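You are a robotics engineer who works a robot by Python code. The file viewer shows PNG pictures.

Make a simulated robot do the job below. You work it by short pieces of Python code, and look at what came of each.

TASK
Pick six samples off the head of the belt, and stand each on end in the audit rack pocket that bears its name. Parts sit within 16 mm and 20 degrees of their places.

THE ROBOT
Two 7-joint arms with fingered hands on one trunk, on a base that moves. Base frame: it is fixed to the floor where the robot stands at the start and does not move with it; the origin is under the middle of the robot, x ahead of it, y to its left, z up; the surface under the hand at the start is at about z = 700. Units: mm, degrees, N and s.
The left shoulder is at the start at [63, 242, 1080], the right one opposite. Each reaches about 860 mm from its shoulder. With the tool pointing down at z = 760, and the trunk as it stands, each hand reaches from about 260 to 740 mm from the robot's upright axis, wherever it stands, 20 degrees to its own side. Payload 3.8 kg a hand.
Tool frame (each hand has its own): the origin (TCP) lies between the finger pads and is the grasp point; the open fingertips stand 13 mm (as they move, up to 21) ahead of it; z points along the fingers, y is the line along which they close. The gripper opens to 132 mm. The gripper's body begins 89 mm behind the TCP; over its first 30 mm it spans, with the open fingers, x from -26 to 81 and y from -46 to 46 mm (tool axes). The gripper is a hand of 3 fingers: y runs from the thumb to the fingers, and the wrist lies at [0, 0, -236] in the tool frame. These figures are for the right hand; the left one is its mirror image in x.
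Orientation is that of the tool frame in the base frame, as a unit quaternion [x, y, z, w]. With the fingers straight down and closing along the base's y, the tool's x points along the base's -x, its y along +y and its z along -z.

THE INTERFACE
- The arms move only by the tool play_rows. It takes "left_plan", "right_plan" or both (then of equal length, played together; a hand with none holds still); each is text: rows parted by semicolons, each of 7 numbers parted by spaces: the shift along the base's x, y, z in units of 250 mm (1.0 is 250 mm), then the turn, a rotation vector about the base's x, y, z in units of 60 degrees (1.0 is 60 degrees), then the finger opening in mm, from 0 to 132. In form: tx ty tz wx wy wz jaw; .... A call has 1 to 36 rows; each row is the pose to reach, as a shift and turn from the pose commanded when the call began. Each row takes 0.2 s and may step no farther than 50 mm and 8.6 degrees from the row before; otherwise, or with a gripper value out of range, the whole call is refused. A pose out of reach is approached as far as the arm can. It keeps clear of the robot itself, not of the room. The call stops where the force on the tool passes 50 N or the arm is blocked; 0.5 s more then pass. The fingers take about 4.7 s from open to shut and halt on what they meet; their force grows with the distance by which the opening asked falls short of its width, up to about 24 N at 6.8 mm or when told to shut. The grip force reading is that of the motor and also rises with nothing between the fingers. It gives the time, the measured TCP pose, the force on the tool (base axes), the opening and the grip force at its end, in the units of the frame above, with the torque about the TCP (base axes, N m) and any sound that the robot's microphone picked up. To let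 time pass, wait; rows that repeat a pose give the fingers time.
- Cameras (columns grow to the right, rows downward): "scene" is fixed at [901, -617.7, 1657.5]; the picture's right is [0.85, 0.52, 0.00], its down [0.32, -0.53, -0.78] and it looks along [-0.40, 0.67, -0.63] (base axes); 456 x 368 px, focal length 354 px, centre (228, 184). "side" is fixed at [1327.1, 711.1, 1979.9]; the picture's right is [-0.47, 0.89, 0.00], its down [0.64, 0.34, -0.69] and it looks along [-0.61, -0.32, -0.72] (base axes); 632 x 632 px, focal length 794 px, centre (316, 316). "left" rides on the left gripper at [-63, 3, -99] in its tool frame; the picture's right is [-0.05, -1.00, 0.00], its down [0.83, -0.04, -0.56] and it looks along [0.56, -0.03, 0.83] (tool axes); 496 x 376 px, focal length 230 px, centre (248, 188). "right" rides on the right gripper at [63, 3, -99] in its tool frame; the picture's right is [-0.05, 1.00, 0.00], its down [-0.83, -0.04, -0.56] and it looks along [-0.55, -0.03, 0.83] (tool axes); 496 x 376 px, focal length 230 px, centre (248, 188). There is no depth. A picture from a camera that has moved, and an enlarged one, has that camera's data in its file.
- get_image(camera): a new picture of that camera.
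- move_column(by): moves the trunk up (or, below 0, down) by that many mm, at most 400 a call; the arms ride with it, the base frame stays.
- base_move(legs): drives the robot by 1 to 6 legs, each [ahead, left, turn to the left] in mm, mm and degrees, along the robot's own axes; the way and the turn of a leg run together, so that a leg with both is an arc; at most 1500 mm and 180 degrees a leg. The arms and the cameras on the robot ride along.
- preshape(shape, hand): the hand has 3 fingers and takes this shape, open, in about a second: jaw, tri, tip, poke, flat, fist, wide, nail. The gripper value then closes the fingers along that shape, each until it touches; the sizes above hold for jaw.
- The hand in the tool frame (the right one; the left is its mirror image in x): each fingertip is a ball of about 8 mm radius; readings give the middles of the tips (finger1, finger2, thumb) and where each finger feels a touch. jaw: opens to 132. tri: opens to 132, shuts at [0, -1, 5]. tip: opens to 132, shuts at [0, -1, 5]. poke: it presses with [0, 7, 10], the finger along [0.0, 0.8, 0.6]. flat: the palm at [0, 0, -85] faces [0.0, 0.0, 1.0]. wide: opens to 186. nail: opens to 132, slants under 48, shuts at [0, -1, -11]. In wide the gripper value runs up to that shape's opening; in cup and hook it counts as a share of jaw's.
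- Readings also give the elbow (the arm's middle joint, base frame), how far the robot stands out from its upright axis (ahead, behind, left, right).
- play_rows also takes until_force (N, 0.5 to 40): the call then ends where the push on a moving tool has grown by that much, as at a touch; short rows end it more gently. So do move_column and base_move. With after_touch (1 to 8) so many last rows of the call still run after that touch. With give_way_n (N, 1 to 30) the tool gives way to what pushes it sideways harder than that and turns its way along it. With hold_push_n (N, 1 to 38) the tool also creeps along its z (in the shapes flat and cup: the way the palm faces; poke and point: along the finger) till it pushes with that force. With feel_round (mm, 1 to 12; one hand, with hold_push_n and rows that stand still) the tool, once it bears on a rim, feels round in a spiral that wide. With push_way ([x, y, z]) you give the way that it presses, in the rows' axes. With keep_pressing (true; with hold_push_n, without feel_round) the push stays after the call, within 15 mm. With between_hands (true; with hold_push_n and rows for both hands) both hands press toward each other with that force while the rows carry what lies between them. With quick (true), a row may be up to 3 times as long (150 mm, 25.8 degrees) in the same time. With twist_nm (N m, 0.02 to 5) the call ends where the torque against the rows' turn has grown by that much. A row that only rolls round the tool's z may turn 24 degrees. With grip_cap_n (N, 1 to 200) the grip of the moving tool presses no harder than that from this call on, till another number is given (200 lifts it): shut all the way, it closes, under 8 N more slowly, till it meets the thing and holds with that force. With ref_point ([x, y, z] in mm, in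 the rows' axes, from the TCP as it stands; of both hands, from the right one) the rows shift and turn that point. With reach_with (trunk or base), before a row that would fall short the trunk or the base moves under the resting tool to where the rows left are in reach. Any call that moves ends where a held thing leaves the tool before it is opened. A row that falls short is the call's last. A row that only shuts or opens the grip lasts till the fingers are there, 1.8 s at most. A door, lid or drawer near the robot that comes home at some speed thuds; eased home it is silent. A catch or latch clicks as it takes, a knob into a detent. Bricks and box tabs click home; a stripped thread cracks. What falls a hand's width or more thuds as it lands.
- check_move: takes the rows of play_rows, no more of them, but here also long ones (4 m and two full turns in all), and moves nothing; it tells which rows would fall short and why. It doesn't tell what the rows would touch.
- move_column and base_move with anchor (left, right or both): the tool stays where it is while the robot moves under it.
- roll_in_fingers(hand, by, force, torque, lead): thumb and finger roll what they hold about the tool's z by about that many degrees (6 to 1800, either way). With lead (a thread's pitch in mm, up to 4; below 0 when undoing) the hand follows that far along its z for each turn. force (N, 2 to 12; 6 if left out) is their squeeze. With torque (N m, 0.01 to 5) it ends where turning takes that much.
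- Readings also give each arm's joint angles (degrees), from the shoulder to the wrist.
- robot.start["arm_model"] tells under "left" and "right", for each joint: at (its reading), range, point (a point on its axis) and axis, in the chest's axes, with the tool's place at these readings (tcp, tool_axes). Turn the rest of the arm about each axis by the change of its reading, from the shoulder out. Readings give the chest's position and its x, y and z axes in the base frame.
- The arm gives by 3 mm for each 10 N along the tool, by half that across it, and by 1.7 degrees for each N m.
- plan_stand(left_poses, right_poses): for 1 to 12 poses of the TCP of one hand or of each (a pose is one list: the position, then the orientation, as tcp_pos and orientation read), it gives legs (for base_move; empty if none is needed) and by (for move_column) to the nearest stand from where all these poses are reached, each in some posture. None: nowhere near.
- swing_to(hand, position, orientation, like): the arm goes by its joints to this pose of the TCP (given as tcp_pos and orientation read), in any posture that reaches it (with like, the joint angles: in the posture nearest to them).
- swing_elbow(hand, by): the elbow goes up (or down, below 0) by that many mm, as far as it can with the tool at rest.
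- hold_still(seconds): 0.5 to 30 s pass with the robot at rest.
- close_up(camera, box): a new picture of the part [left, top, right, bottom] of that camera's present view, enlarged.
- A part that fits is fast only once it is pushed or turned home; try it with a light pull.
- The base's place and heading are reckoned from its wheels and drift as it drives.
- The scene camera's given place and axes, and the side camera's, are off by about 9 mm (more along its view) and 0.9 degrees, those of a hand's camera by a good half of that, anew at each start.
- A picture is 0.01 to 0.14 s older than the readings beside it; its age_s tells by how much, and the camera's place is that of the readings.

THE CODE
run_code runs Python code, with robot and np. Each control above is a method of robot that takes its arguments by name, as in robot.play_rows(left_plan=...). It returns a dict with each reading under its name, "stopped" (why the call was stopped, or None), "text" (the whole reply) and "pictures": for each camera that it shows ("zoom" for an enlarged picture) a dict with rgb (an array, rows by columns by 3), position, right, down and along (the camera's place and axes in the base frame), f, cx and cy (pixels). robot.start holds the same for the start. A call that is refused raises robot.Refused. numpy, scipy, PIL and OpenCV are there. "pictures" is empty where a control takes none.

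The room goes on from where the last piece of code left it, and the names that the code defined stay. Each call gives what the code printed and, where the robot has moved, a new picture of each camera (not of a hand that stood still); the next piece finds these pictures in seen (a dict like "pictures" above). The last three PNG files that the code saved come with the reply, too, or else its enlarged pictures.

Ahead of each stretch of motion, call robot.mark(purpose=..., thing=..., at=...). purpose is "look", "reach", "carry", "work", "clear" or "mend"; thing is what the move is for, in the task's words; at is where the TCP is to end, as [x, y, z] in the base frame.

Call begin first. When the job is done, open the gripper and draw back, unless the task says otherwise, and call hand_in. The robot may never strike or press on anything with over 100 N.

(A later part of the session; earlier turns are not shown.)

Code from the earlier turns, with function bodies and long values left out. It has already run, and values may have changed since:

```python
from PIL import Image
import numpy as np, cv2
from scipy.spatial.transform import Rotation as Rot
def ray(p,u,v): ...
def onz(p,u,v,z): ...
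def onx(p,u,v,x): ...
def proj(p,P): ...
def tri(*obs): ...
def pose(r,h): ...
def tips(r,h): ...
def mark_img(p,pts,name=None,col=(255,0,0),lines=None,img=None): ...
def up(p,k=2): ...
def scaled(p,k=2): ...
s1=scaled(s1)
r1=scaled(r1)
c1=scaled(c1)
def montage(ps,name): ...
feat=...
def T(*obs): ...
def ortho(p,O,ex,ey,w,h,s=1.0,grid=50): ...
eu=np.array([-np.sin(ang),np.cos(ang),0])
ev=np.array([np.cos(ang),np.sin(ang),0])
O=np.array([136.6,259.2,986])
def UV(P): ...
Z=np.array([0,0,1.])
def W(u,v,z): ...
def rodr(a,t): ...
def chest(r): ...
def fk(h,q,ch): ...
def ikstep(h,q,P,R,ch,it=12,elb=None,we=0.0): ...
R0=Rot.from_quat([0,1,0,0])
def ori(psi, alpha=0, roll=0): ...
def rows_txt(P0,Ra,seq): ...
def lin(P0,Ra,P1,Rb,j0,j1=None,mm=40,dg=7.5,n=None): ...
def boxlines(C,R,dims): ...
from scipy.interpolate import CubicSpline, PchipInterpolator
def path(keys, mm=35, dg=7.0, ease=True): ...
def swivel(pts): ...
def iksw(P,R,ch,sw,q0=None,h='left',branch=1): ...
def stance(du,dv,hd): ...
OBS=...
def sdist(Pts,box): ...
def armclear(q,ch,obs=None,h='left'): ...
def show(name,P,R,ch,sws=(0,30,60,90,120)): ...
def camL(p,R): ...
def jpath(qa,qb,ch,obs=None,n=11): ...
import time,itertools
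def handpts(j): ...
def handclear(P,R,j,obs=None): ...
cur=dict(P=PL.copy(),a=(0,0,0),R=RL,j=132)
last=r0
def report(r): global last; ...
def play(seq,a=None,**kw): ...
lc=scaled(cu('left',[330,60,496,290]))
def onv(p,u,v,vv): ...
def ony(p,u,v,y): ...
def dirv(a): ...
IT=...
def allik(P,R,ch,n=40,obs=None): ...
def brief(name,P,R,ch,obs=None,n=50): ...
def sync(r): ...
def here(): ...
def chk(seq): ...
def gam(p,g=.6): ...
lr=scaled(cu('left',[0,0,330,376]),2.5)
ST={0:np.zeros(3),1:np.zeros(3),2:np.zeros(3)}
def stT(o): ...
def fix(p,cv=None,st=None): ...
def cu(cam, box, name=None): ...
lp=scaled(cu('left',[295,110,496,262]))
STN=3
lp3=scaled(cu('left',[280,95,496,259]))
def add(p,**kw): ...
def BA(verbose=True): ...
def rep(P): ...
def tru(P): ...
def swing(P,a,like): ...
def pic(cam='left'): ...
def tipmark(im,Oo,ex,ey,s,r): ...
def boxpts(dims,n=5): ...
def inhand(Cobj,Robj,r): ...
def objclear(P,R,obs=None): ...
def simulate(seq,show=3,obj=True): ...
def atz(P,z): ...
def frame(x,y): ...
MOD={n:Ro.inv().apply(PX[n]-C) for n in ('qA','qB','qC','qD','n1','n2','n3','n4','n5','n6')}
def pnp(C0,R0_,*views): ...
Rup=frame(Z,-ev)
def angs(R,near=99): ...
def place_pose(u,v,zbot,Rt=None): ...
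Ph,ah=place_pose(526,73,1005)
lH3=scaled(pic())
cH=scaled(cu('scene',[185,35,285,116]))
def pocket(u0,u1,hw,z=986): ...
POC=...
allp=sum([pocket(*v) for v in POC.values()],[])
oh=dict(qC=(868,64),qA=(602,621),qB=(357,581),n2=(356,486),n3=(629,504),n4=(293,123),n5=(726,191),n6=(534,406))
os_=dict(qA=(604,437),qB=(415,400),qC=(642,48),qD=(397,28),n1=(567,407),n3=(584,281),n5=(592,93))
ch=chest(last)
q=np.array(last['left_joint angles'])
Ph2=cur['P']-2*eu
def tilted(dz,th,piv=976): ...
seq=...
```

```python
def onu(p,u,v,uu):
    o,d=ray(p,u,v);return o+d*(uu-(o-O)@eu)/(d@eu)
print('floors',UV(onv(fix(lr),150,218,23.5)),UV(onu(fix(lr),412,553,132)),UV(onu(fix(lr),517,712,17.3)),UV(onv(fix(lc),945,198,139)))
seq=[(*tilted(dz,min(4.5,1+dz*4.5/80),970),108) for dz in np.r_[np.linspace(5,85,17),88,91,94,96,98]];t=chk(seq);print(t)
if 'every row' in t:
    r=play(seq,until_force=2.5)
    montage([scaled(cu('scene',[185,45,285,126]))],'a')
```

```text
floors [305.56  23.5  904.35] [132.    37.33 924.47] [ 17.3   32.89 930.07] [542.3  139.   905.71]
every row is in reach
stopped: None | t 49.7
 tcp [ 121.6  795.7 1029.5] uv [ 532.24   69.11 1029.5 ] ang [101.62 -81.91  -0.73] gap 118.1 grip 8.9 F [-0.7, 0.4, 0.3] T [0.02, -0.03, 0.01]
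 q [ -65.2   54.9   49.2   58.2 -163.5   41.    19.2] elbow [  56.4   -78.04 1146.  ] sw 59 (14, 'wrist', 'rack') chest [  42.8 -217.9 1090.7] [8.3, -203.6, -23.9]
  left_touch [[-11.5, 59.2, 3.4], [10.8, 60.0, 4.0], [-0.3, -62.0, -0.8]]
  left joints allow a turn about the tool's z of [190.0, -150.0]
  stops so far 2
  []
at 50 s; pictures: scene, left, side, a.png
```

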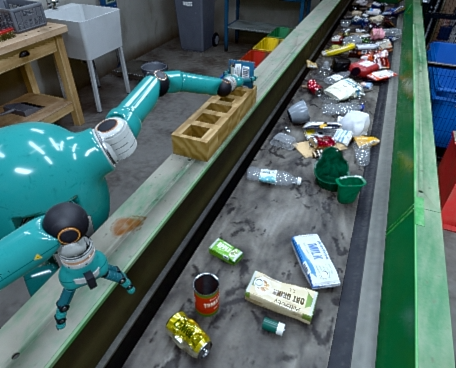

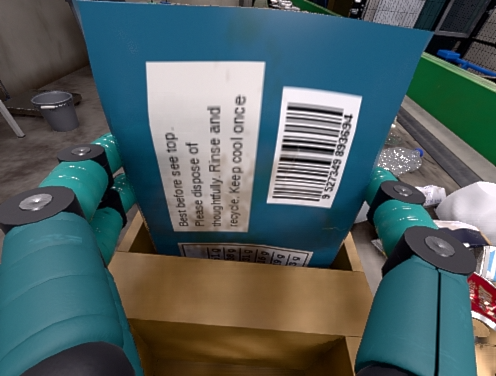

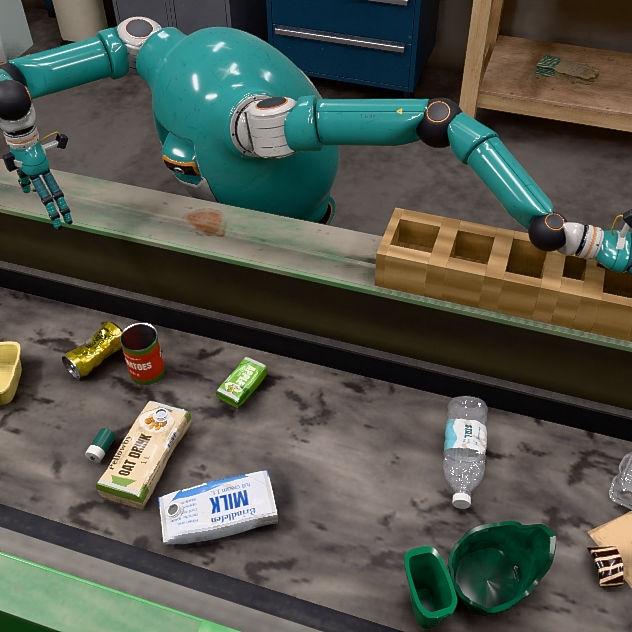

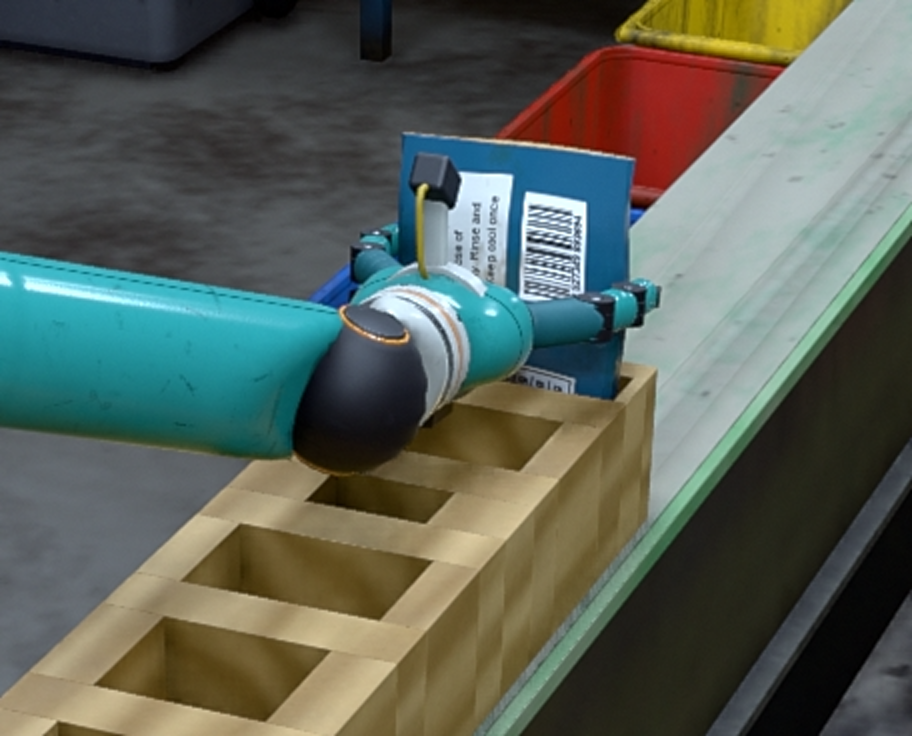

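```python
cur['a']=angs(cur['R'])
k0=(cur['P'].copy(),cur['a'],142)
k1=(cur['P']-45*eu+22*Z,(cur['a'][0]-1,-76,0),142)
k2=(cur['P']-115*eu+70*Z+15*ev,(97,-62,0),138)
seq=[(cur['P'].copy(),cur['R'],142)]+path([k0,k1,k2],mm=25);t=chk(seq);print(t)
if 'every row' in t:
    robot.mark(purpose='clear',thing='penne box',at=list(k2[0].round()))
    r=play(seq,k2[1])
    lP=scaled(pic());montage([mark_img(fix(lP),[],lines=pocket(*POC['milk'])+pocket(*POC['apple'])+pocket(*POC['penne'])),scaled(cu('scene',[185,45,285,126]))],'a')
ch=chest(last);IT['milk']=(np.array([758.5,198.4,727]),-49.);C,ps=IT['milk']
for d,al,ro in ((20,0,10),(20,5,10),(20,5,15),(20,10,15),(20,15,20),(25,8,12)):
    P=rep(C+d*dirv(ps));R=ori(ps,al,ro)
    q,e,pts=ikstep('left',[80,70,-70,35,-80,70,-130],P,R,ch,it=80);print((d,al,ro),'pick',q.round(),round(e,1),UV(pts[5]).round())
    Rp=Rup*Rot.from_euler('z',ps,degrees=True).inv()*R;print('  ',np.round(angs(Rp)))
    for sw in (60,75,90,105,120):
        q,e=iksw(rep(W(443.7,73,905+99+d)),Rp,ch,sw,np.array([-60,40,60,80]));print('     ',sw,q.round(),round(e),armclear(q,ch))
```

```text
every row is in reach
stopped: None | t 53.2
 tcp [ 155.1  681.3 1099.5] uv [ 414.01   84.3  1099.5 ] ang [ 96.51 -61.81  -0.02] gap 138.4 grip 0.0 F [0.0, 0.0, 0.2] T [-0.01, 0.05, 0.01]
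 q [ -66.6   39.1   86.9   86.9 -135.5   67.7  -27. ] elbow [  35.17 -158.14 1149.1 ] sw 93 (113, 'wrist', 'rack') chest [  42.4 -218.8 1091.9] [8.3, -203.6, -23.9]
  left joints allow a turn about the tool's z of [140.0, -230.0]
  stops so far 2
  []
(20, 0, 10) pick [  75.   77.  -71.   41.  -82.   64. -133.] 0.0 [-193.  579.  960.]
   [109. -90.   0.]
      60 [ -66.   50.   50.   83. -175.   71.   27.] 5 (-17, 'fore', 'rack')
      75 [-59.  45.  57.  84. 179.  72.  17.] 0 (-15, 'fore', 'rack')
      90 [-50.  40.  65.  84. 172.  71.   6.] 0 (-15, 'fore', 'rack')
      105 [-41.  36.  73.  85. 165.  69.  -5.] 0 (-22, 'fore', 'rack')
      120 [-31.  34.  82.  85. 159.  66. -16.] 0 (-42, 'fore', 'rack')
(20, 5, 10) pick [  79.   72.  -74.   34.  -85.   69. -133.] 0.0 [-210.  590.  959.]
   [109. -85.   0.]
      60 [ -66.   49.   54.   83. -170.   69.   21.] 13 (-2, 'wrist', 'rack')
      75 [ -61.   45.   59.   84. -174.   70.   14.] 0 (3, 'wrist', 'rack')
      90 [-52.  40.  67.  85. 180.  71.   3.] 0 (3, 'wrist', 'rack')
      105 [-42.  37.  75.  85. 173.  70.  -9.] 0 (-6, 'fore', 'rack')
      120 [-33.  35.  84.  85. 166.  68. -20.] 0 (-30, 'fore', 'rack')
(20, 5, 15) pick [  78.   77.  -76.   46.  -90.   64. -123.] 0.0 [-221.  573.  954.]
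   [114. -85.   0.]
      60 [ -66.   53.   53.   80. -166.   74.   22.] 8 (0, 'wrist', 'rack')
      75 [ -60.   48.   59.   81. -172.   75.   14.] 0 (3, 'wrist', 'rack')
      90 [ -51.   44.   66.   82. -180.   76.    3.] 0 (3, 'wrist', 'rack')
      105 [-41.  40.  74.  82. 172.  76.  -8.] 0 (-7, 'fore', 'rack')
      120 [-32.  38.  83.  82. 164.  73. -18.] 0 (-32, 'fore', 'rack')
(20, 10, 15) pick [  81.   73.  -78.   39.  -92.   68. -124.] 0.0 [-238.  584.  952.]
   [114. -80.   0.]
      60 [ -66.   52.   57.   80. -161.   72.   17.] 15 (5, 'wrist', 'rack')
      75 [ -62.   48.   61.   81. -165.   74.   11.] 0 (10, 'wrist', 'rack')
      90 [ -53.   44.   69.   81. -173.   76.    0.] 0 (10, 'wrist', 'rack')
      105 [-43.  41.  76.  82. 179.  76. -10.] 0 (8, 'fore', 'rack')
      120 [-33.  40.  84.  82. 171.  76. -21.] 0 (-20, 'fore', 'rack')
(20, 15, 20) pick [  83.   71.  -82.   42.  -98.   69. -116.] 0.0 [-264.  580.  942.]
   [119. -75.   0.]
      60 [ -66.   55.   59.   74. -152.   74.   13.] 16 (12, 'wrist', 'rack')
      75 [ -62.   52.   63.   76. -156.   77.    8.] 0 (18, 'wrist', 'rack')
      90 [ -53.   48.   70.   77. -166.   80.   -2.] 0 (18, 'wrist', 'rack')
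      105 [ -43.   46.   78.   77. -176.   82.  -11.] 0 (18, 'wrist', 'rack')
      120 [-34.  45.  85.  77. 175.  82. -22.] 0 (-10, 'fore', 'rack')
(25, 8, 12) pick [  81.   70.  -76.   33.  -89.   69. -130.] 0.0 [-229.  592.  956.]
   [111. -82.   0.]
      60 [ -66.   50.   57.   82. -165.   70.   17.] 17 (7, 'wrist', 'rack')
      75 [ -62.   46.   61.   83. -168.   71.   12.] 0 (12, 'wrist', 'rack')
      90 [ -53.   42.   69.   84. -175.   73.    1.] 0 (12, 'wrist', 'rack')
      105 [-43.  39.  77.  84. 177.  73. -10.] 0 (7, 'fore', 'rack')
      120 [-34.  38.  85.  84. 170.  72. -22.] 0 (-20, 'fore', 'rack')
at 53 s; pictures: scene, left, side, a.png
```

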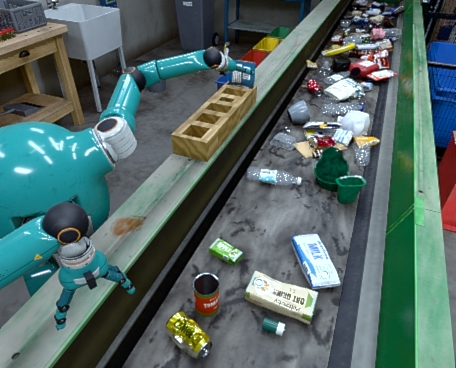

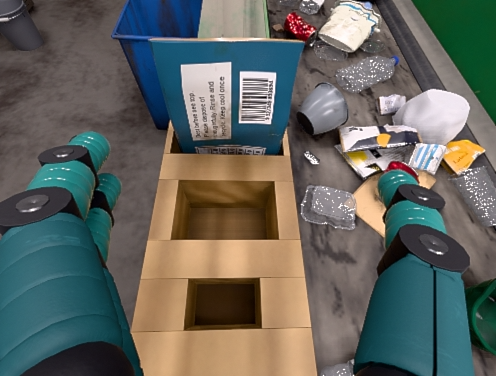

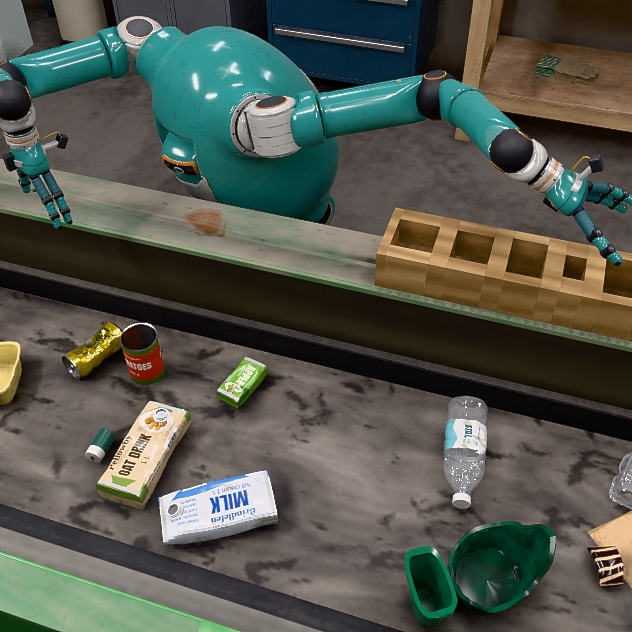

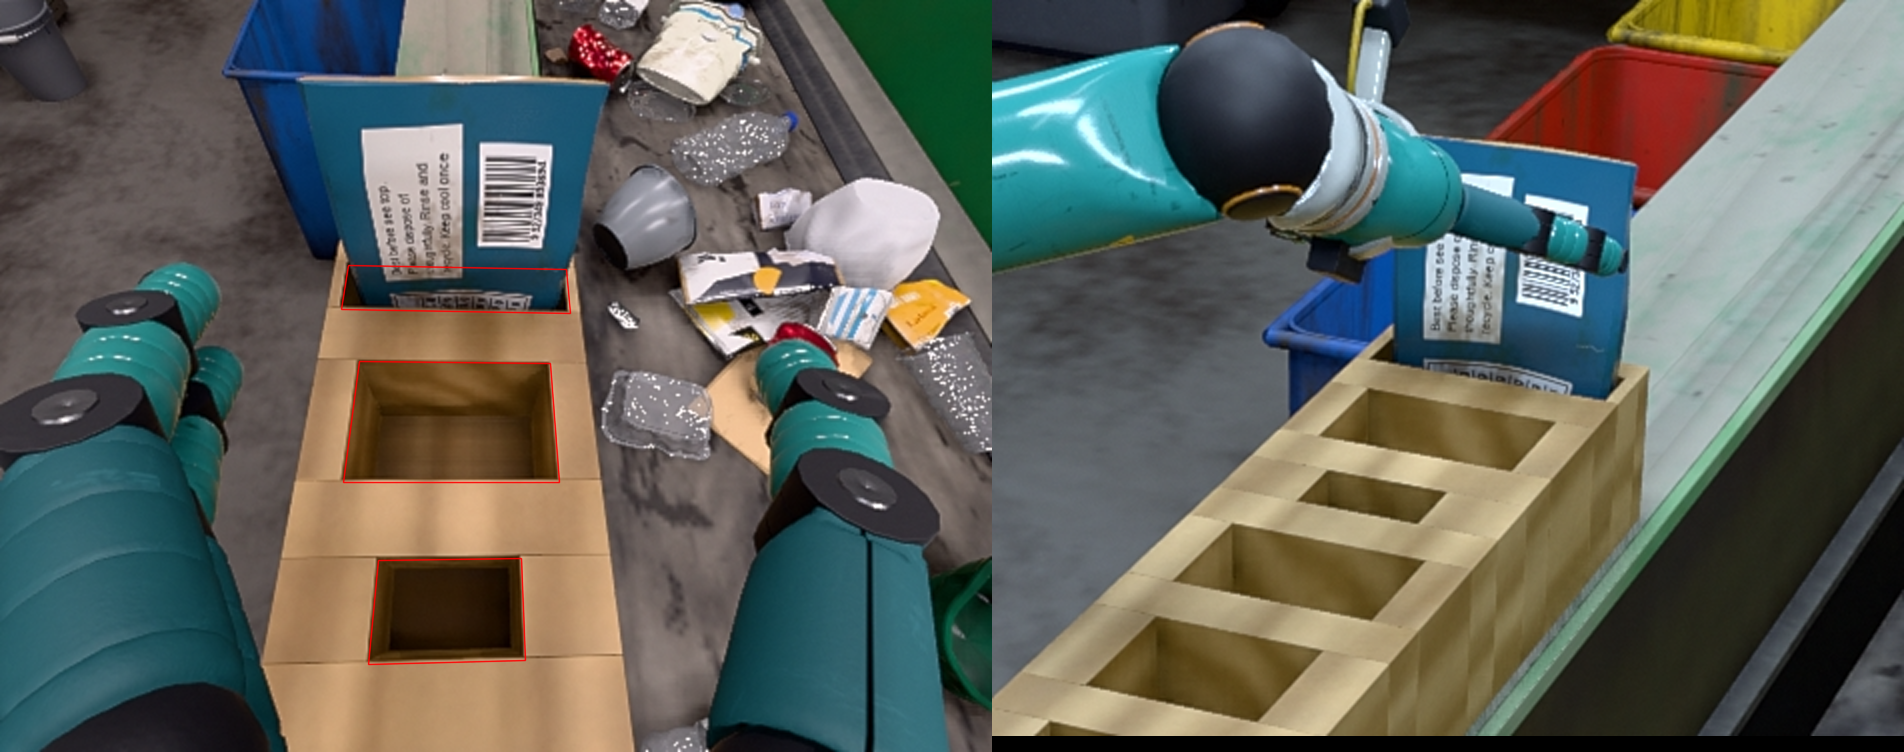

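```python
def hull(views,Cc,Rc,half,step=1.0):
    ax=[np.arange(-h,h+.01,step) for h in half];G=np.stack(np.meshgrid(*ax,indexing='ij'),-1);P=Cc+Rc.apply(G.reshape(-1,3));ok=P[:,2]>=700
    for p,poly in views:
        m=np.zeros((3000,3000),np.uint8);cv2.fillPoly(m,[np.array(poly,np.int32)+800],1)
        uv=np.clip(proj(fix(p),P).round().astype(int)+800,0,2999);ok&=m[uv[:,1],uv[:,0]]>0
    return ax,ok.reshape(G.shape[:3])
def slices(ax,H,xs,name,s=3):
    ims=[]
    for x in xs:
        S_=H[np.argmin(abs(ax[0]-x))];ys,zs=np.nonzero(S_)
        if len(ys): print(x,'y',ax[1][ys.min()],ax[1][ys.max()],'z',ax[2][zs.min()],ax[2][zs.max()])
        im=cv2.resize((S_.T[::-1]*200).astype(np.uint8),None,fx=s,fy=s,interpolation=cv2.INTER_NEAREST);im=np.dstack([im]*3).copy()
        im[im.shape[0]//2,:,0]=255;im[:,im.shape[1]//2,0]=255;cv2.putText(im,str(x),(3,14),0,.5,(0,255,0));ims.append(im)
    n=len(ims)//2;Image.fromarray(np.vstack([np.hstack(ims[:n]),np.hstack(ims[n:2*n])])).save(name+'.png')
    xx=np.nonzero(H.any((1,2)))[0];print('x',ax[0][xx.min()],ax[0][xx.max()])
mv=[(s1,[(472,768),(540,742),(615,721),(690,688),(800,665),(900,645),(990,627),(1060,612),(1127,602),(1186,868),(1192,922),(1130,930),(1060,946),(1000,972),(850,1005),(700,1035),(620,1049),(505,1051),(500,1035)]),
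(c1,[(402,75),(412,58),(470,45),(540,40),(572,42),(610,115),(650,200),(690,275),(721,364),(719,376),(630,392),(537,402),(490,320),(440,205),(398,97)]),
(r1,[(563,530),(620,470),(700,405),(800,348),(890,295),(1200,100),(1200,560),(950,548),(860,585),(775,635),(690,646),(563,540)]),
(lp,[(629,255),(640,232),(760,103),(795,85),(830,87),(862,98),(885,123),(992,188),(1100,250),(1100,410),(992,410),(908,463),(893,463),(830,425),(730,345)]),
(lp3,[(579,225),(590,200),(705,65),(730,48),(780,54),(815,85),(880,120),(950,180),(992,210),(1100,260),(1100,340),(992,330),(935,358),(880,409),(865,407),(770,360),(680,298)])]
Rm=Rot.from_euler('z',ps,degrees=True)
ax,H=hull(mv,C,Rm,(110,60,36));slices(ax,H,(-95,-70,-40,-10,10,25,45,80),'a')
for n,ob in dict(mK=[(s1,778,769),(c1,548,211),(r1,818,510),(lp3,867,288)],mM=[(s1,1001,722),(c1,505,106),(lp3,773,222),(lp,830,271)],mM2=[(s1,1016,810),(c1,562,101),(lp3,825,165),(lp,884,211)],mG1=[(s1,472,768),(c1,535,392),(r1,563,537),(lp3,878,410)],mG2=[(s1,502,1037),(c1,721,364),(r1,690,645)],mcap=feat['milkcap'],mB1=[(s1,1127,603),(lp3,612,246),(lp,668,279)],mB2=[(s1,1186,868),(c1,570,42),(lp3,783,55),(lp,862,98)],mBc=[(lp3,674,152),(lp,738,185)]).items():
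    X,e=T(*ob);MOD[n]=Rm.inv().apply(X-C);print(n,MOD[n],e)
Image.fromarray(np.hstack([ortho(p,C+Rm.apply([-99,-60,40]),Rm.apply([0,1,0]),-Z,120,80,4,grid=20) for p in (lp,lp3)])).save('b.png')
```

```text
-95 y -50.0 49.0 z -26.0 30.0
-70 y -51.0 52.0 z -27.0 36.0
-40 y -52.0 54.0 z -27.0 36.0
-10 y -52.0 55.0 z -27.0 36.0
10 y -52.0 55.0 z -27.0 36.0
25 y -52.0 55.0 z -27.0 36.0
45 y -50.0 54.0 z -27.0 36.0
80 y -47.0 50.0 z -27.0 36.0
x -103.0 101.0
mK [11.52 -9.72 23.89] [1.1, 1.7, 0.4, 1.9]
mM [-55.45  -9.32  25.05] [0.6, 0.3, 1.1, 1.7]
mM2 [-54.65  20.71  24.09] [0.4, 1.0, 0.5, 1.1]
mG1 [ 99.73 -45.53   3.89] [0.1, 1.1, 0.4, 1.5]
mG2 [99.38 46.09  5.68] [0.8, 0.9, 1.4]
mcap [74.99  0.07 25.88] [0.4, 0.4, 0.1]
mB1 [-101.63  -49.44    9.87] [0.7, 1.2, 0.6]
mB2 [-100.58   46.12   15.69] [0.8, 0.9, 0.8, 0.7]
mBc [-106.95   -3.75    7.61] [0.1, 0.1]
at 53 s; pictures: a.png, b.png
```

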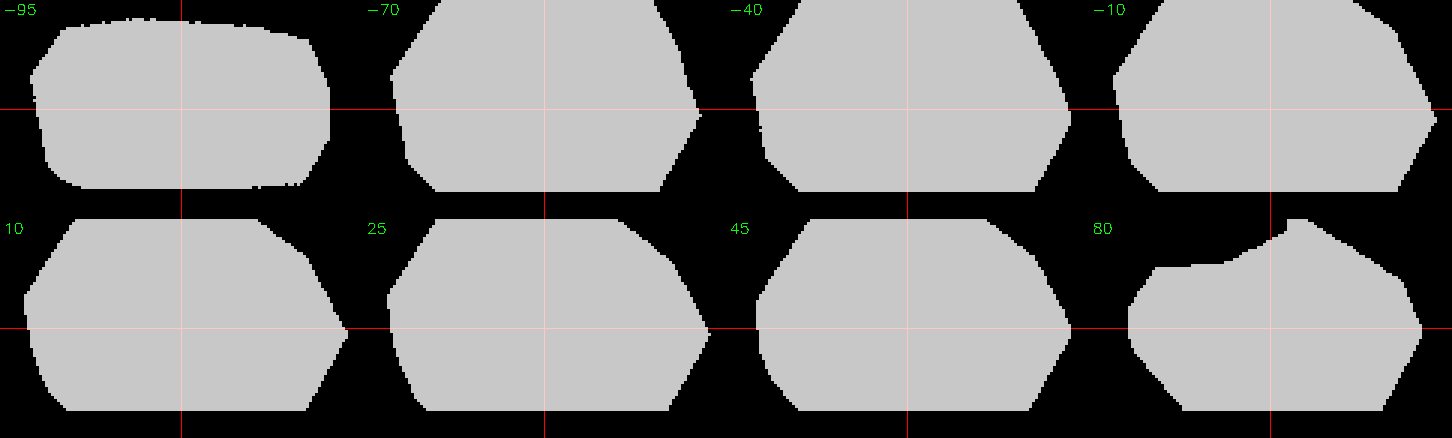

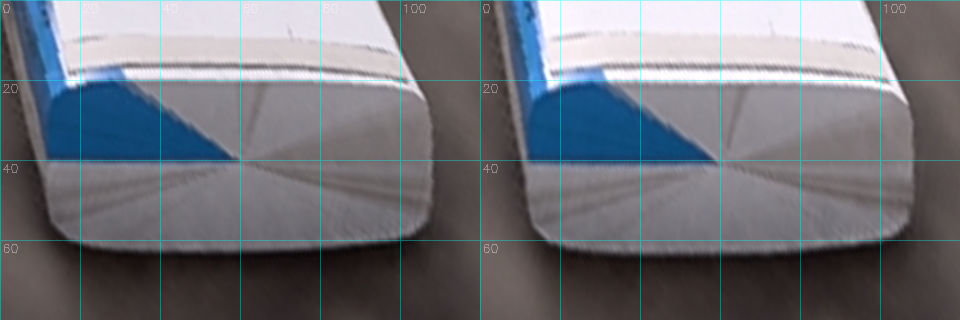

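```python
OBS['penne']=((510,560),(10,136),(986,1098))
def grasp_pose(C,ps,d,al,ro,zball,dy=0,tz=8.5):
    R=ori(ps,al,ro);B=C+d*dirv(ps)+dy*dirv(ps+90);B[2]=zball
    return rep(B-tz*R.apply(Z)),(ps-ST[STN][2],al,ro)
Pg,a=grasp_pose(C,ps,19,12,12,723.5,dy=1)
Ppre=Pg+75*Z-22*ev
keys=[here(),(W(170,290,1060),(50,-25,3),128),(W(-110,540,900),(-35,6,11),122),(Ppre,a,120)]
seq=path(keys,mm=40,dg=7.5);t=chk(seq+path([keys[-1],(Pg,a,120)],mm=20));print(len(seq),t)
simulate(seq+path([keys[-1],(Pg,a,120)],mm=20),obj=False,show=2)
```

```text
25 left hand would fall short: row 25, 26, 27, 28, 29, 30 (row 25: joint 1, 2 at its end (1 is at the shoulder); short by 11.0 mm and 1.0 degrees; another posture of the arm reaches the last pose; with reach_with the robot looks for a place from which the rows are in reach)
0 [ 402.   95. 1099.] [ -66   39   89   88 -133   70  -29] 0 el [  33. -160. 1150.] (115, 'wrist', 'rack') (83, 'penne') 
2 [ 343.  144. 1094.] [ -66   41   94   93 -121   76  -37] 0 el [  36. -153. 1154.] (122, 'wrist', 'rack') (86, 'rack') 
4 [ 284.  193. 1085.] [ -66   45   97   95 -110   82  -43] 0 el [  42. -132. 1161.] (125, 'wrist', 'rack') (79, 'rack') 
6 [ 226.  242. 1074.] [ -66   51   98   95 -101   87  -49] 0 el [  49.  -99. 1168.] (123, 'upper', 'rack') (76, 'rack') 
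8 [ 170.  290. 1060.] [-66  58  98  93 -94  90 -55] 0 el [  54.  -57. 1175.] (116, 'upper', 'rack') (102, 'rack') 
10 [ 119.  335. 1044.] [-65  67  97  90 -90  91 -62] 0 el [  54.  -11. 1179.] (112, 'upper', 'rack') (146, 'rack') 
12 [  74.  375. 1026.] [-64  75  94  87 -87  92 -71] 0 el [  46.   37. 1182.] (115, 'upper', 'rack') (193, 'rack') 
14 [  31.  414. 1005.] [-64  84  91  82 -85  92 -81] 0 el [  30.   86. 1184.] (119, 'upper', 'rack') (227, 'rack') 
16 [-11. 453. 979.] [-64  94  87  77 -84  90 -91] 0 el [   5.  134. 1185.] (125, 'upper', 'rack') (258, 'rack') 
18 [-56. 492. 947.] [ -65  105   82   71  -82   86 -101] 0 el [ -32.  182. 1184.] (134, 'upper', 'rack') (286, 'skirt') 
20 [-103.  534.  906.] [ -66  118   75   61  -79   81 -112] 0 el [ -86.  231. 1175.] (140, 'upper', 'ledge') (293, 'skirt') 
22 [-145.  570.  853.] [ -66  133   58   48  -67   73 -123] 0 el [-159.  271. 1156.] (140, 'upper', 'ledge') (302, 'skirt') 
24 [-172.  592.  807.] [ -66  147   33   38  -42   63 -133] 5 el [-221.  288. 1135.] (140, 'upper', 'ledge') (312, 'skirt') 
26 [-172.  600.  779.] [ -66  147   30   43  -41   56 -131] 18 el [-220.  288. 1134.] (140, 'upper', 'ledge') (318, 'skirt') 
28 [-172.  611.  741.] [ -66  147   26   49  -40   46 -129] 37 el [-218.  287. 1133.] (140, 'upper', 'ledge') (329, 'skirt') 
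29 [-172.  614.  732.] [ -66  147   25   50  -40   44 -128] 43 el [-217.  287. 1133.] (140, 'upper', 'ledge') (332, 'skirt') 
min hand (75, 'rack')
at 53 s; pictures: scene, side
```

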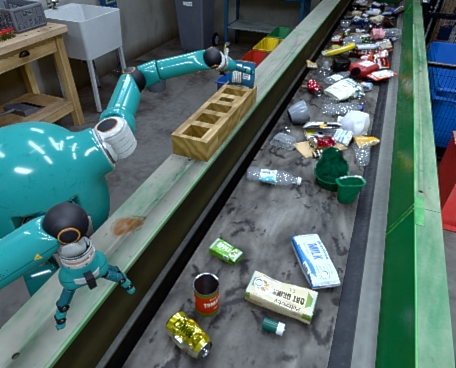

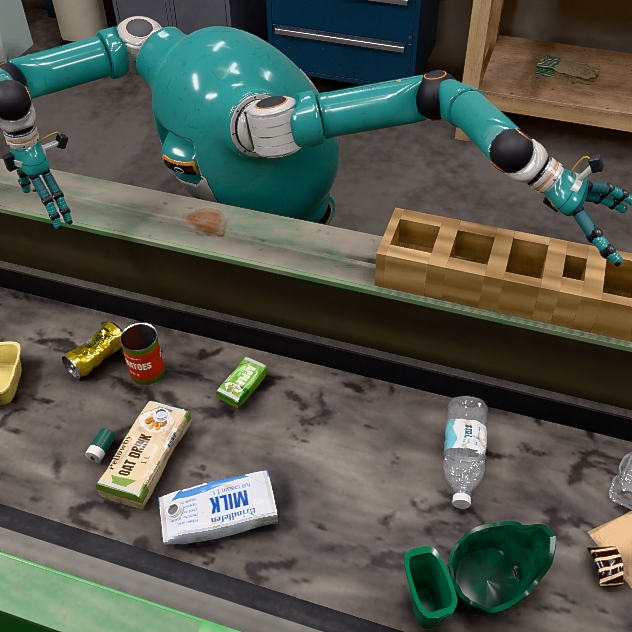

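```python
def oris(A): return Rot.from_euler('ZXY',np.array(A)[...,[0,2,1]],degrees=True)*R0
def path(keys,mm=35,dg=7.0,ease=True):
    K=np.array([np.r_[P,a,j] for P,a,j in keys],float)
    d=[max(np.linalg.norm(K[i+1,:3]-K[i,:3])/mm,np.linalg.norm(K[i+1,3:6]-K[i,3:6])/dg,1e-3) for i in range(len(K)-1)]
    t=np.r_[0,np.cumsum(d)];f=PchipInterpolator(t,K)
    tt=np.linspace(0,t[-1],300);F=f(tt);Rs=oris(F[:,3:6])
    ds=np.maximum(np.linalg.norm(np.diff(F[:,:3],axis=0),axis=1)/mm,np.degrees((Rs[1:]*Rs[:-1].inv()).magnitude())/dg)+1e-9
    s=np.r_[0,np.cumsum(ds)];n=int(np.ceil(s[-1]+(1 if ease else 0)));w=np.ones(n)
    if ease and n>2: w[0]=w[-1]=.5
    X=f(np.interp(np.cumsum(w)/w.sum()*s[-1],s,tt));RR=oris(X[:,3:6])
    return [(x[:3],RR[i],x[6]) for i,x in enumerate(X)]
def evalpath(seq,q0=None):
    q=np.array(last['left_joint angles'] if q0 is None else q0);ch=chest(last);em=0;cl=999;dq=0
    for P,R,j in seq:
        q2,e,pts=ikstep('left',q,P,R,ch,it=8);dq=max(dq,abs(q2-q).max());q=q2;em=max(em,e);cl=min(cl,armclear(q,ch)[0])
        if em>12: break
    return q,round(em,1),cl,round(dq)
tail=path([(Ppre,a,120),(Pg,a,120)],mm=20)
for u,v,z,al in itertools.product((0,60),(330,420),(830,890),(-25,0)):
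    keys=[here(),(W(250,240,1050),(65,-42,0),130),(W(u,v,z),(15,al,3),124),(Ppre,a,120)]
    seq=path(keys,mm=40,dg=7.5);q,em,cl,dq=evalpath(seq+tail);print((u,v,z,al),len(seq),q.round(),em,cl,dq,min(handclear(*s) for s in seq))
```

```text
(0, 330, 830, -25) 26 [ -66.  147.   30.   43.  -41.   56. -131.] 17.9 16 19 (37, 'rack')
(0, 330, 830, 0) 25 [ -66.  147.   30.   43.  -41.   56. -131.] 17.9 63 14 (47, 'rack')
(0, 330, 890, -25) 25 [ -66.  147.   30.   43.  -41.   56. -131.] 17.9 62 18 (50, 'rack')
(0, 330, 890, 0) 25 [ -66.  147.   30.   43.  -41.   56. -131.] 17.9 91 16 (50, 'rack')
(0, 420, 830, -25) 26 [ -66.  147.   30.   43.  -41.   56. -131.] 17.9 33 19 (50, 'rack')
(0, 420, 830, 0) 26 [ -66.  147.   30.   43.  -41.   56. -131.] 17.9 77 12 (51, 'rack')
(0, 420, 890, -25) 25 [ -66.  147.   30.   43.  -41.   56. -131.] 17.9 69 12 (49, 'rack')
(0, 420, 890, 0) 25 [ -66.  147.   30.   43.  -41.   56. -131.] 17.9 97 10 (50, 'rack')
(60, 330, 830, -25) 25 [ -66.  147.   30.   43.  -41.   56. -131.] 17.9 14 26 (38, 'rack')
(60, 330, 830, 0) 25 [ -66.  147.   30.   43.  -41.   56. -131.] 17.9 57 13 (47, 'rack')
(60, 330, 890, -25) 24 [ -66.  147.   30.   43.  -41.   56. -131.] 17.9 55 17 (51, 'rack')
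(60, 330, 890, 0) 25 [ -66.  147.   30.   43.  -41.   56. -131.] 17.9 88 14 (50, 'rack')
(60, 420, 830, -25) 26 [  74.   63.  -39.   27. -122.   81. -134.] 0.0 27 35 (51, 'rack')
(60, 420, 830, 0) 25 [ -66.  147.   30.   43.  -41.   56. -131.] 17.9 70 25 (50, 'rack')
(60, 420, 890, -25) 25 [ -66.  147.   30.   43.  -41.   56. -131.] 17.9 59 18 (50, 'rack')
(60, 420, 890, 0) 25 [ -66.  147.   30.   43.  -41.   56. -131.] 17.9 92 9 (50, 'rack')
at 53 s; pictures: none, as the robot has not moved
```

```python
V1=(W(10,430,1000),(10,-10,7),120)
seq=path([here(),(W(230,245,1075),(62,-35,2),128),V1],mm=40,dg=7.5);q1,em,cl,dq=evalpath(seq);print(len(seq),q1.round(),em,cl,chk(seq))
Ppre=Pg+95*Z-15*ev
for q0 in ([50,95,-60,35,-70,80,-130],[70,88,-70,35,-70,80,-130]):
    q2,e,pts=ikstep('left',q0,Ppre,ori(*a),ch,it=60);print(q2.round(),e,swivel(pts));jpath(q1,q2,ch,n=7)
    print(evalpath(path([(Ppre,a,120),(Pg,a,120)],mm=20),q2))
```

```text
15 [-65.  86.  91.  83. -85.  89. -76.] 0.0 113 every row is in reach
[  79.   80.  -56.   49. -104.   88. -124.] 1.3392596953232256e-05 85.6785926862091
  0.0 [  10.  430. 1000.] wr [ -19.  389. 1231.] el [  25.   97. 1186.] (122, 'upper', 'rack') dev 0
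  0.2 [ 27. 433. 921.] wr [  16.  407. 1156.] el [  31.  110. 1129.] (76, 'upper', 'rack') dev 73
  0.3 [  7. 445. 842.] wr [  10.  438. 1079.] el [  18.  140. 1077.] (28, 'upper', 'rack') dev 122
  0.5 [-39. 468. 782.] wr [ -33.  478. 1018.] el [ -13.  181. 1040.] (3, 'upper', 'rack') dev 145
  0.7 [-95. 502. 755.] wr [-101.  520.  990.] el [ -58.  227. 1027.] (44, 'upper', 'rack') dev 137
  0.8 [-143.  547.  768.] wr [-175.  557. 1002.] el [-109.  268. 1040.] (93, 'upper', 'ledge') dev 91
  1.0 [-172.  599.  827.] wr [-239.  584. 1053.] el [-158.  297. 1078.] (121, 'upper', 'ledge') dev 0
(array([  78.09,   65.76,  -58.08,   27.29, -106.  ,   77.02, -132.22]), np.float64(0.0), 91, 6)
[  88.   82.  -74.   50.  -94.   83. -123.] 1.800813804323545e-06 74.46234161309246
  0.0 [  10.  430. 1000.] wr [ -19.  389. 1231.] el [  25.   97. 1186.] (122, 'upper', 'rack') dev 0
  0.2 [ 18. 432. 909.] wr [  13.  411. 1144.] el [  30.  113. 1126.] (73, 'upper', 'rack') dev 78
  0.3 [-13. 443. 823.] wr [  -2.  445. 1059.] el [  14.  146. 1074.] (25, 'upper', 'rack') dev 132
  0.5 [-67. 465. 763.] wr [-53. 484. 998.] el [ -21.  190. 1040.] (10, 'upper', 'rack') dev 159
  0.7 [-122.  498.  739.] wr [-123.  524.  974.] el [ -67.  236. 1033.] (58, 'upper', 'rack') dev 152
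  0.8 [-160.  544.  759.] wr [-191.  558.  993.] el [-117.  275. 1054.] (104, 'upper', 'ledge') dev 102
  1.0 [-172.  599.  827.] wr [-239.  584. 1053.] el [-161.  299. 1099.] (129, 'upper', 'ledge') dev 0
(array([  82.21,   67.09,  -74.6 ,   27.47,  -92.88,   73.59, -131.59]), np.float64(0.0), 98, 6)
at 53 s; pictures: scene, side
```

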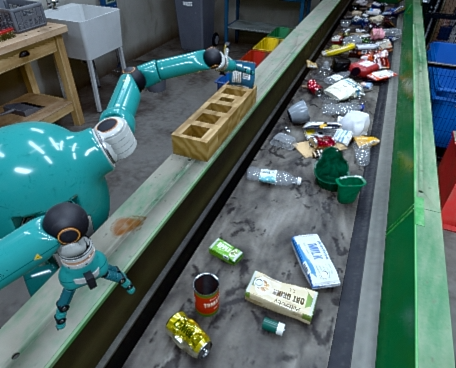

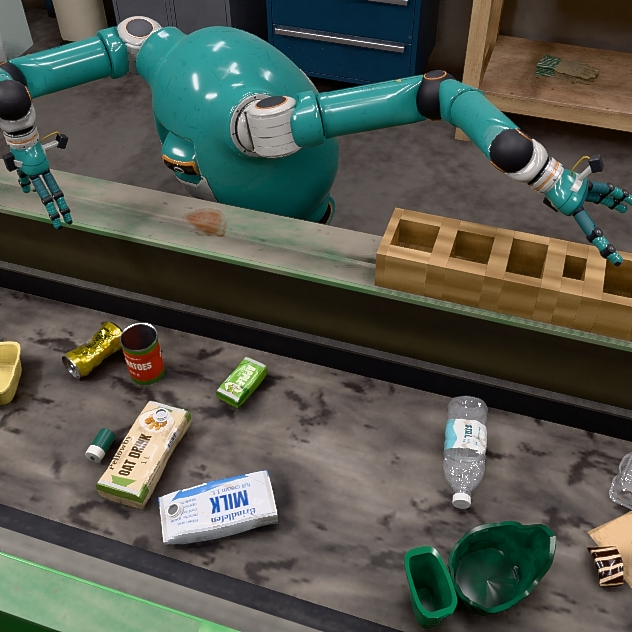

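```python
SH=np.array([-263,-22])
def pol(rad,az,z): return W(SH[0]+rad*np.sin(np.radians(az)),SH[1]+rad*np.cos(np.radians(az)),z)
Ppre=Pg+80*Z-10*ev;tail=path([(Ppre,a,120),(Pg,a,120)],mm=20);cands=[]
for r1_,z1,r2_,z2 in itertools.product((660,700),(1000,1040),(600,640),(860,910)):
    keys=[here(),(pol(r1_,60,z1),(55,-28,3),130),(pol(r2_,34,z2),(5,-3,8),124),(Ppre,a,120)]
    seq=path(keys,mm=40,dg=7.5);q,em,cl,dq=evalpath(seq+tail);print((r1_,z1,r2_,z2),len(seq),q.round(),em,cl,dq,min(handclear(*s) for s in seq));cands.append(keys)
```

```text
(660, 1000, 600, 860) 24 [ -66.  147.   33.   38.  -42.   61. -133.] 14.4 75 27 (38, 'rack')
(660, 1000, 600, 910) 24 [ -66.  147.   33.   38.  -42.   61. -133.] 14.4 87 20 (34, 'rack')
(660, 1000, 640, 860) 24 [  74.   63.  -37.   27. -123.   81. -134.] 0.0 74 24 (38, 'rack')
(660, 1000, 640, 910) 24 [  74.   63.  -39.   27. -121.   81. -134.] 0.0 83 46 (33, 'rack')
(660, 1040, 600, 860) 24 [ -66.  147.   33.   38.  -42.   61. -133.] 14.4 83 27 (67, 'rack')
(660, 1040, 600, 910) 24 [ -66.  147.   33.   38.  -42.   61. -133.] 14.4 97 23 (64, 'rack')
(660, 1040, 640, 860) 25 [  74.   63.  -39.   27. -122.   81. -134.] 0.0 77 27 (67, 'rack')
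(660, 1040, 640, 910) 24 [ -66.  137.    6.   25.   -7.   71. -133.] 15.4 101 36 (64, 'rack')
(700, 1000, 600, 860) 25 [  74.   63.  -37.   27. -123.   81. -134.] 0.0 65 29 (43, 'rack')
(700, 1000, 600, 910) 24 [ -66.  147.   33.   38.  -42.   61. -133.] 14.4 84 13 (40, 'rack')
(700, 1000, 640, 860) 24 [  73.   62.  -30.   27. -130.   82. -135.] 0.0 56 12 (43, 'rack')
(700, 1000, 640, 910) 24 [  73.   62.  -31.   27. -129.   82. -135.] 0.2 79 18 (38, 'rack')
(700, 1040, 600, 860) 25 [  74.   63.  -38.   27. -123.   81. -134.] 0.0 69 32 (70, 'penne')
(700, 1040, 600, 910) 25 [ -66.  147.   33.   38.  -42.   61. -133.] 14.4 90 13 (68, 'rack')
(700, 1040, 640, 860) 25 [  73.   62.  -31.   27. -129.   82. -135.] 11.2 60 38 (69, 'rack')
(700, 1040, 640, 910) 25 [ -54.   99.   69.   13.  -78.   82. -108.] 20.3 105 20 (67, 'rack')
at 53 s; pictures: none, as the robot has not moved
```

```python
keys=[here(),(pol(697,60,1003),(55,-28,3),130),(pol(637,34,856),(5,-3,8),124),(Ppre,a,120)]
seq=path(keys,mm=36,dg=7);print(evalpath(seq+tail));t=chk(seq+tail);print(len(seq),t)
if 'every row' in t:
    robot.mark(purpose='reach',thing='milk carton',at=list(Pg.round()))
    r=play(seq,a);print(r['left_fingertips'])
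    lB=scaled(pic())
    tp=tru(Pg+ori(*a).apply(np.array(r['left_fingertips'])))
    montage([mark_img(fix(lB),[C+Rm.apply(MOD[n]) for n in ('mK','mM','mM2','mcap','mG1','mG2')]+list(tp),lines=boxlines(C-Z,Rm,(198,96,30)))],'a')
```

```text
(array([  73.1 ,   61.9 ,  -31.48,   26.92, -128.31,   82.15, -134.98]), np.float64(0.0), 57, 12)
27 every row is in reach
stopped: None | t 59.0
 tcp [764.1 185.7 809.3] uv [-170.76  608.28  809.3 ] ang [-48.86  12.16  11.97] gap 120.7 grip 0.0 F [-0.5, 0.1, 0.4] T [0.0, -0.02, 0.02]
 q [  70.8   68.8  -23.9   42.3 -130.3   95.1 -131.6] elbow [-179.14  300.68 1026.2 ] sw 113 (91, 'upper', 'ledge') chest [  42.6 -218.8 1091.4] [8.3, -203.6, -23.9]
  left joints allow a turn about the tool's z of [40.0, -310.0]
  stops so far 2
  []
[[-12.2, 68.8, 4.6], [12.3, 68.5, 4.0], [0.3, -70.8, 3.7]]
at 59 s; pictures: scene, left, side, a.png
```

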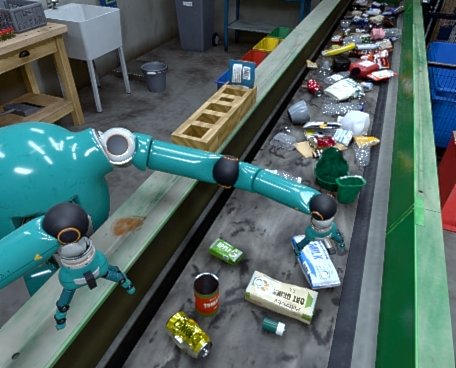

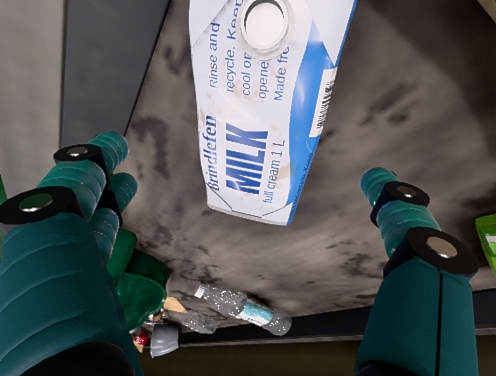

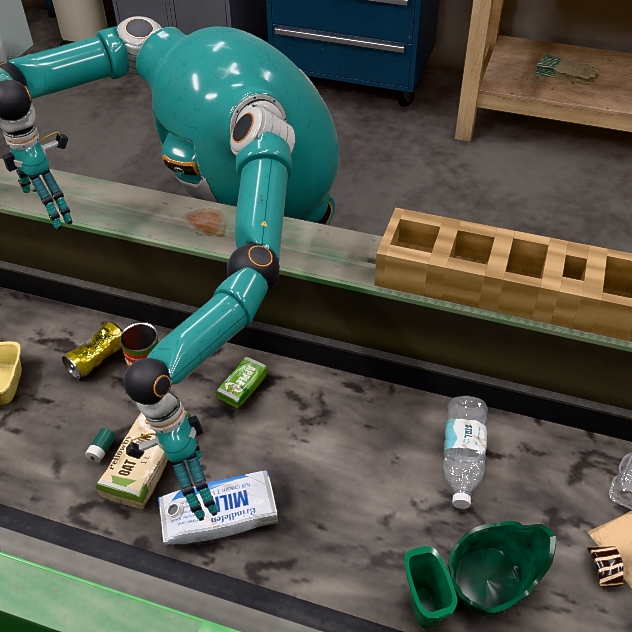

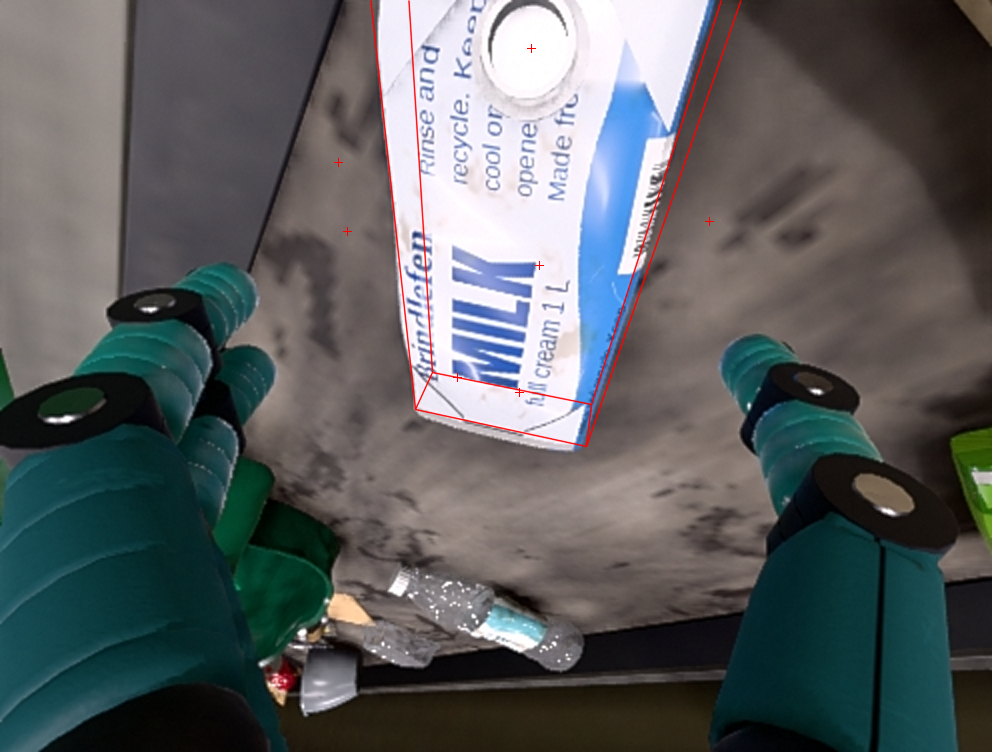

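```python
Pg,a=grasp_pose(C,ps,20,12,12,723.5,dy=2,tz=7)
seq=path([here(),(Pg+35*Z,a,120),(Pg,a,118)],mm=18);t=chk(seq);print(t)
if 'every row' in t:
    r=play(seq,a)
    if not r['stopped'] and 'left_touch' not in r:
        r=play([(cur['P'],cur['R'],84)]*2,grip_cap_n=10);print(r['left_fingertips'],tru(tips(r,'left')))
    lG=scaled(pic());rG=r
    montage([lG],'a');montage([cu('side',[140,430,285,560]),scaled(cu('scene',[275,215,365,292]),1.7)],'b')
```

```text
every row is in reach
stopped: None | t 60.5
 tcp [772.8 185.5 729.4] uv [-172.32  616.84  729.4 ] ang [-48.76  12.15  11.99] gap 120.0 grip 0.0 F [-0.1, -0.4, -0.2] T [-0.01, 0.0, -0.02]
 q [  75.2   59.9  -28.4   22.3 -132.6   81.5 -137.2] elbow [-230.19  306.56 1007.  ] sw 114 (81, 'upper', 'ledge') chest [  42.6 -218.9 1091.4] [8.3, -203.6, -23.9]
  left joints allow a turn about the tool's z of [30.0, -310.0]
  stops so far 2
  []
stopped: None | t 62.1
 tcp [772.9 185.3 729.4] uv [-172.53  616.91  729.4 ] ang [-48.86  12.16  11.97] gap 87.9 grip 10.2 F [1.7, -0.3, 1.2] T [-0.01, 0.02, 0.04]
 q [  75.2   59.8  -28.4   22.2 -132.6   81.4 -137.3] elbow [-230.19  306.56 1007.  ] sw 114 (81, 'upper', 'ledge') chest [  42.5 -218.9 1091.4] [8.3, -203.6, -23.9]
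  left_mean force [0.32, 0.15, 0.45]
  left_touch [[-10.6, 43.5, 5.0], [12.1, 46.5, 4.7], [-0.5, -51.2, 5.3]]
  right_mean force [0.02, 0.01, 0.11]
  left joints allow a turn about the tool's z of [30.0, -310.0]
  stops so far 2
  []
[[-12.2, 49.6, 5.8], [11.9, 50.8, 4.9], [-0.4, -57.0, 4.0]] [[819.92 207.09 731.63]
 [804.52 224.66 737.71]
 [733.3  146.41 713.67]]
at 62 s; pictures: scene, left, side, a.png, b.png
```

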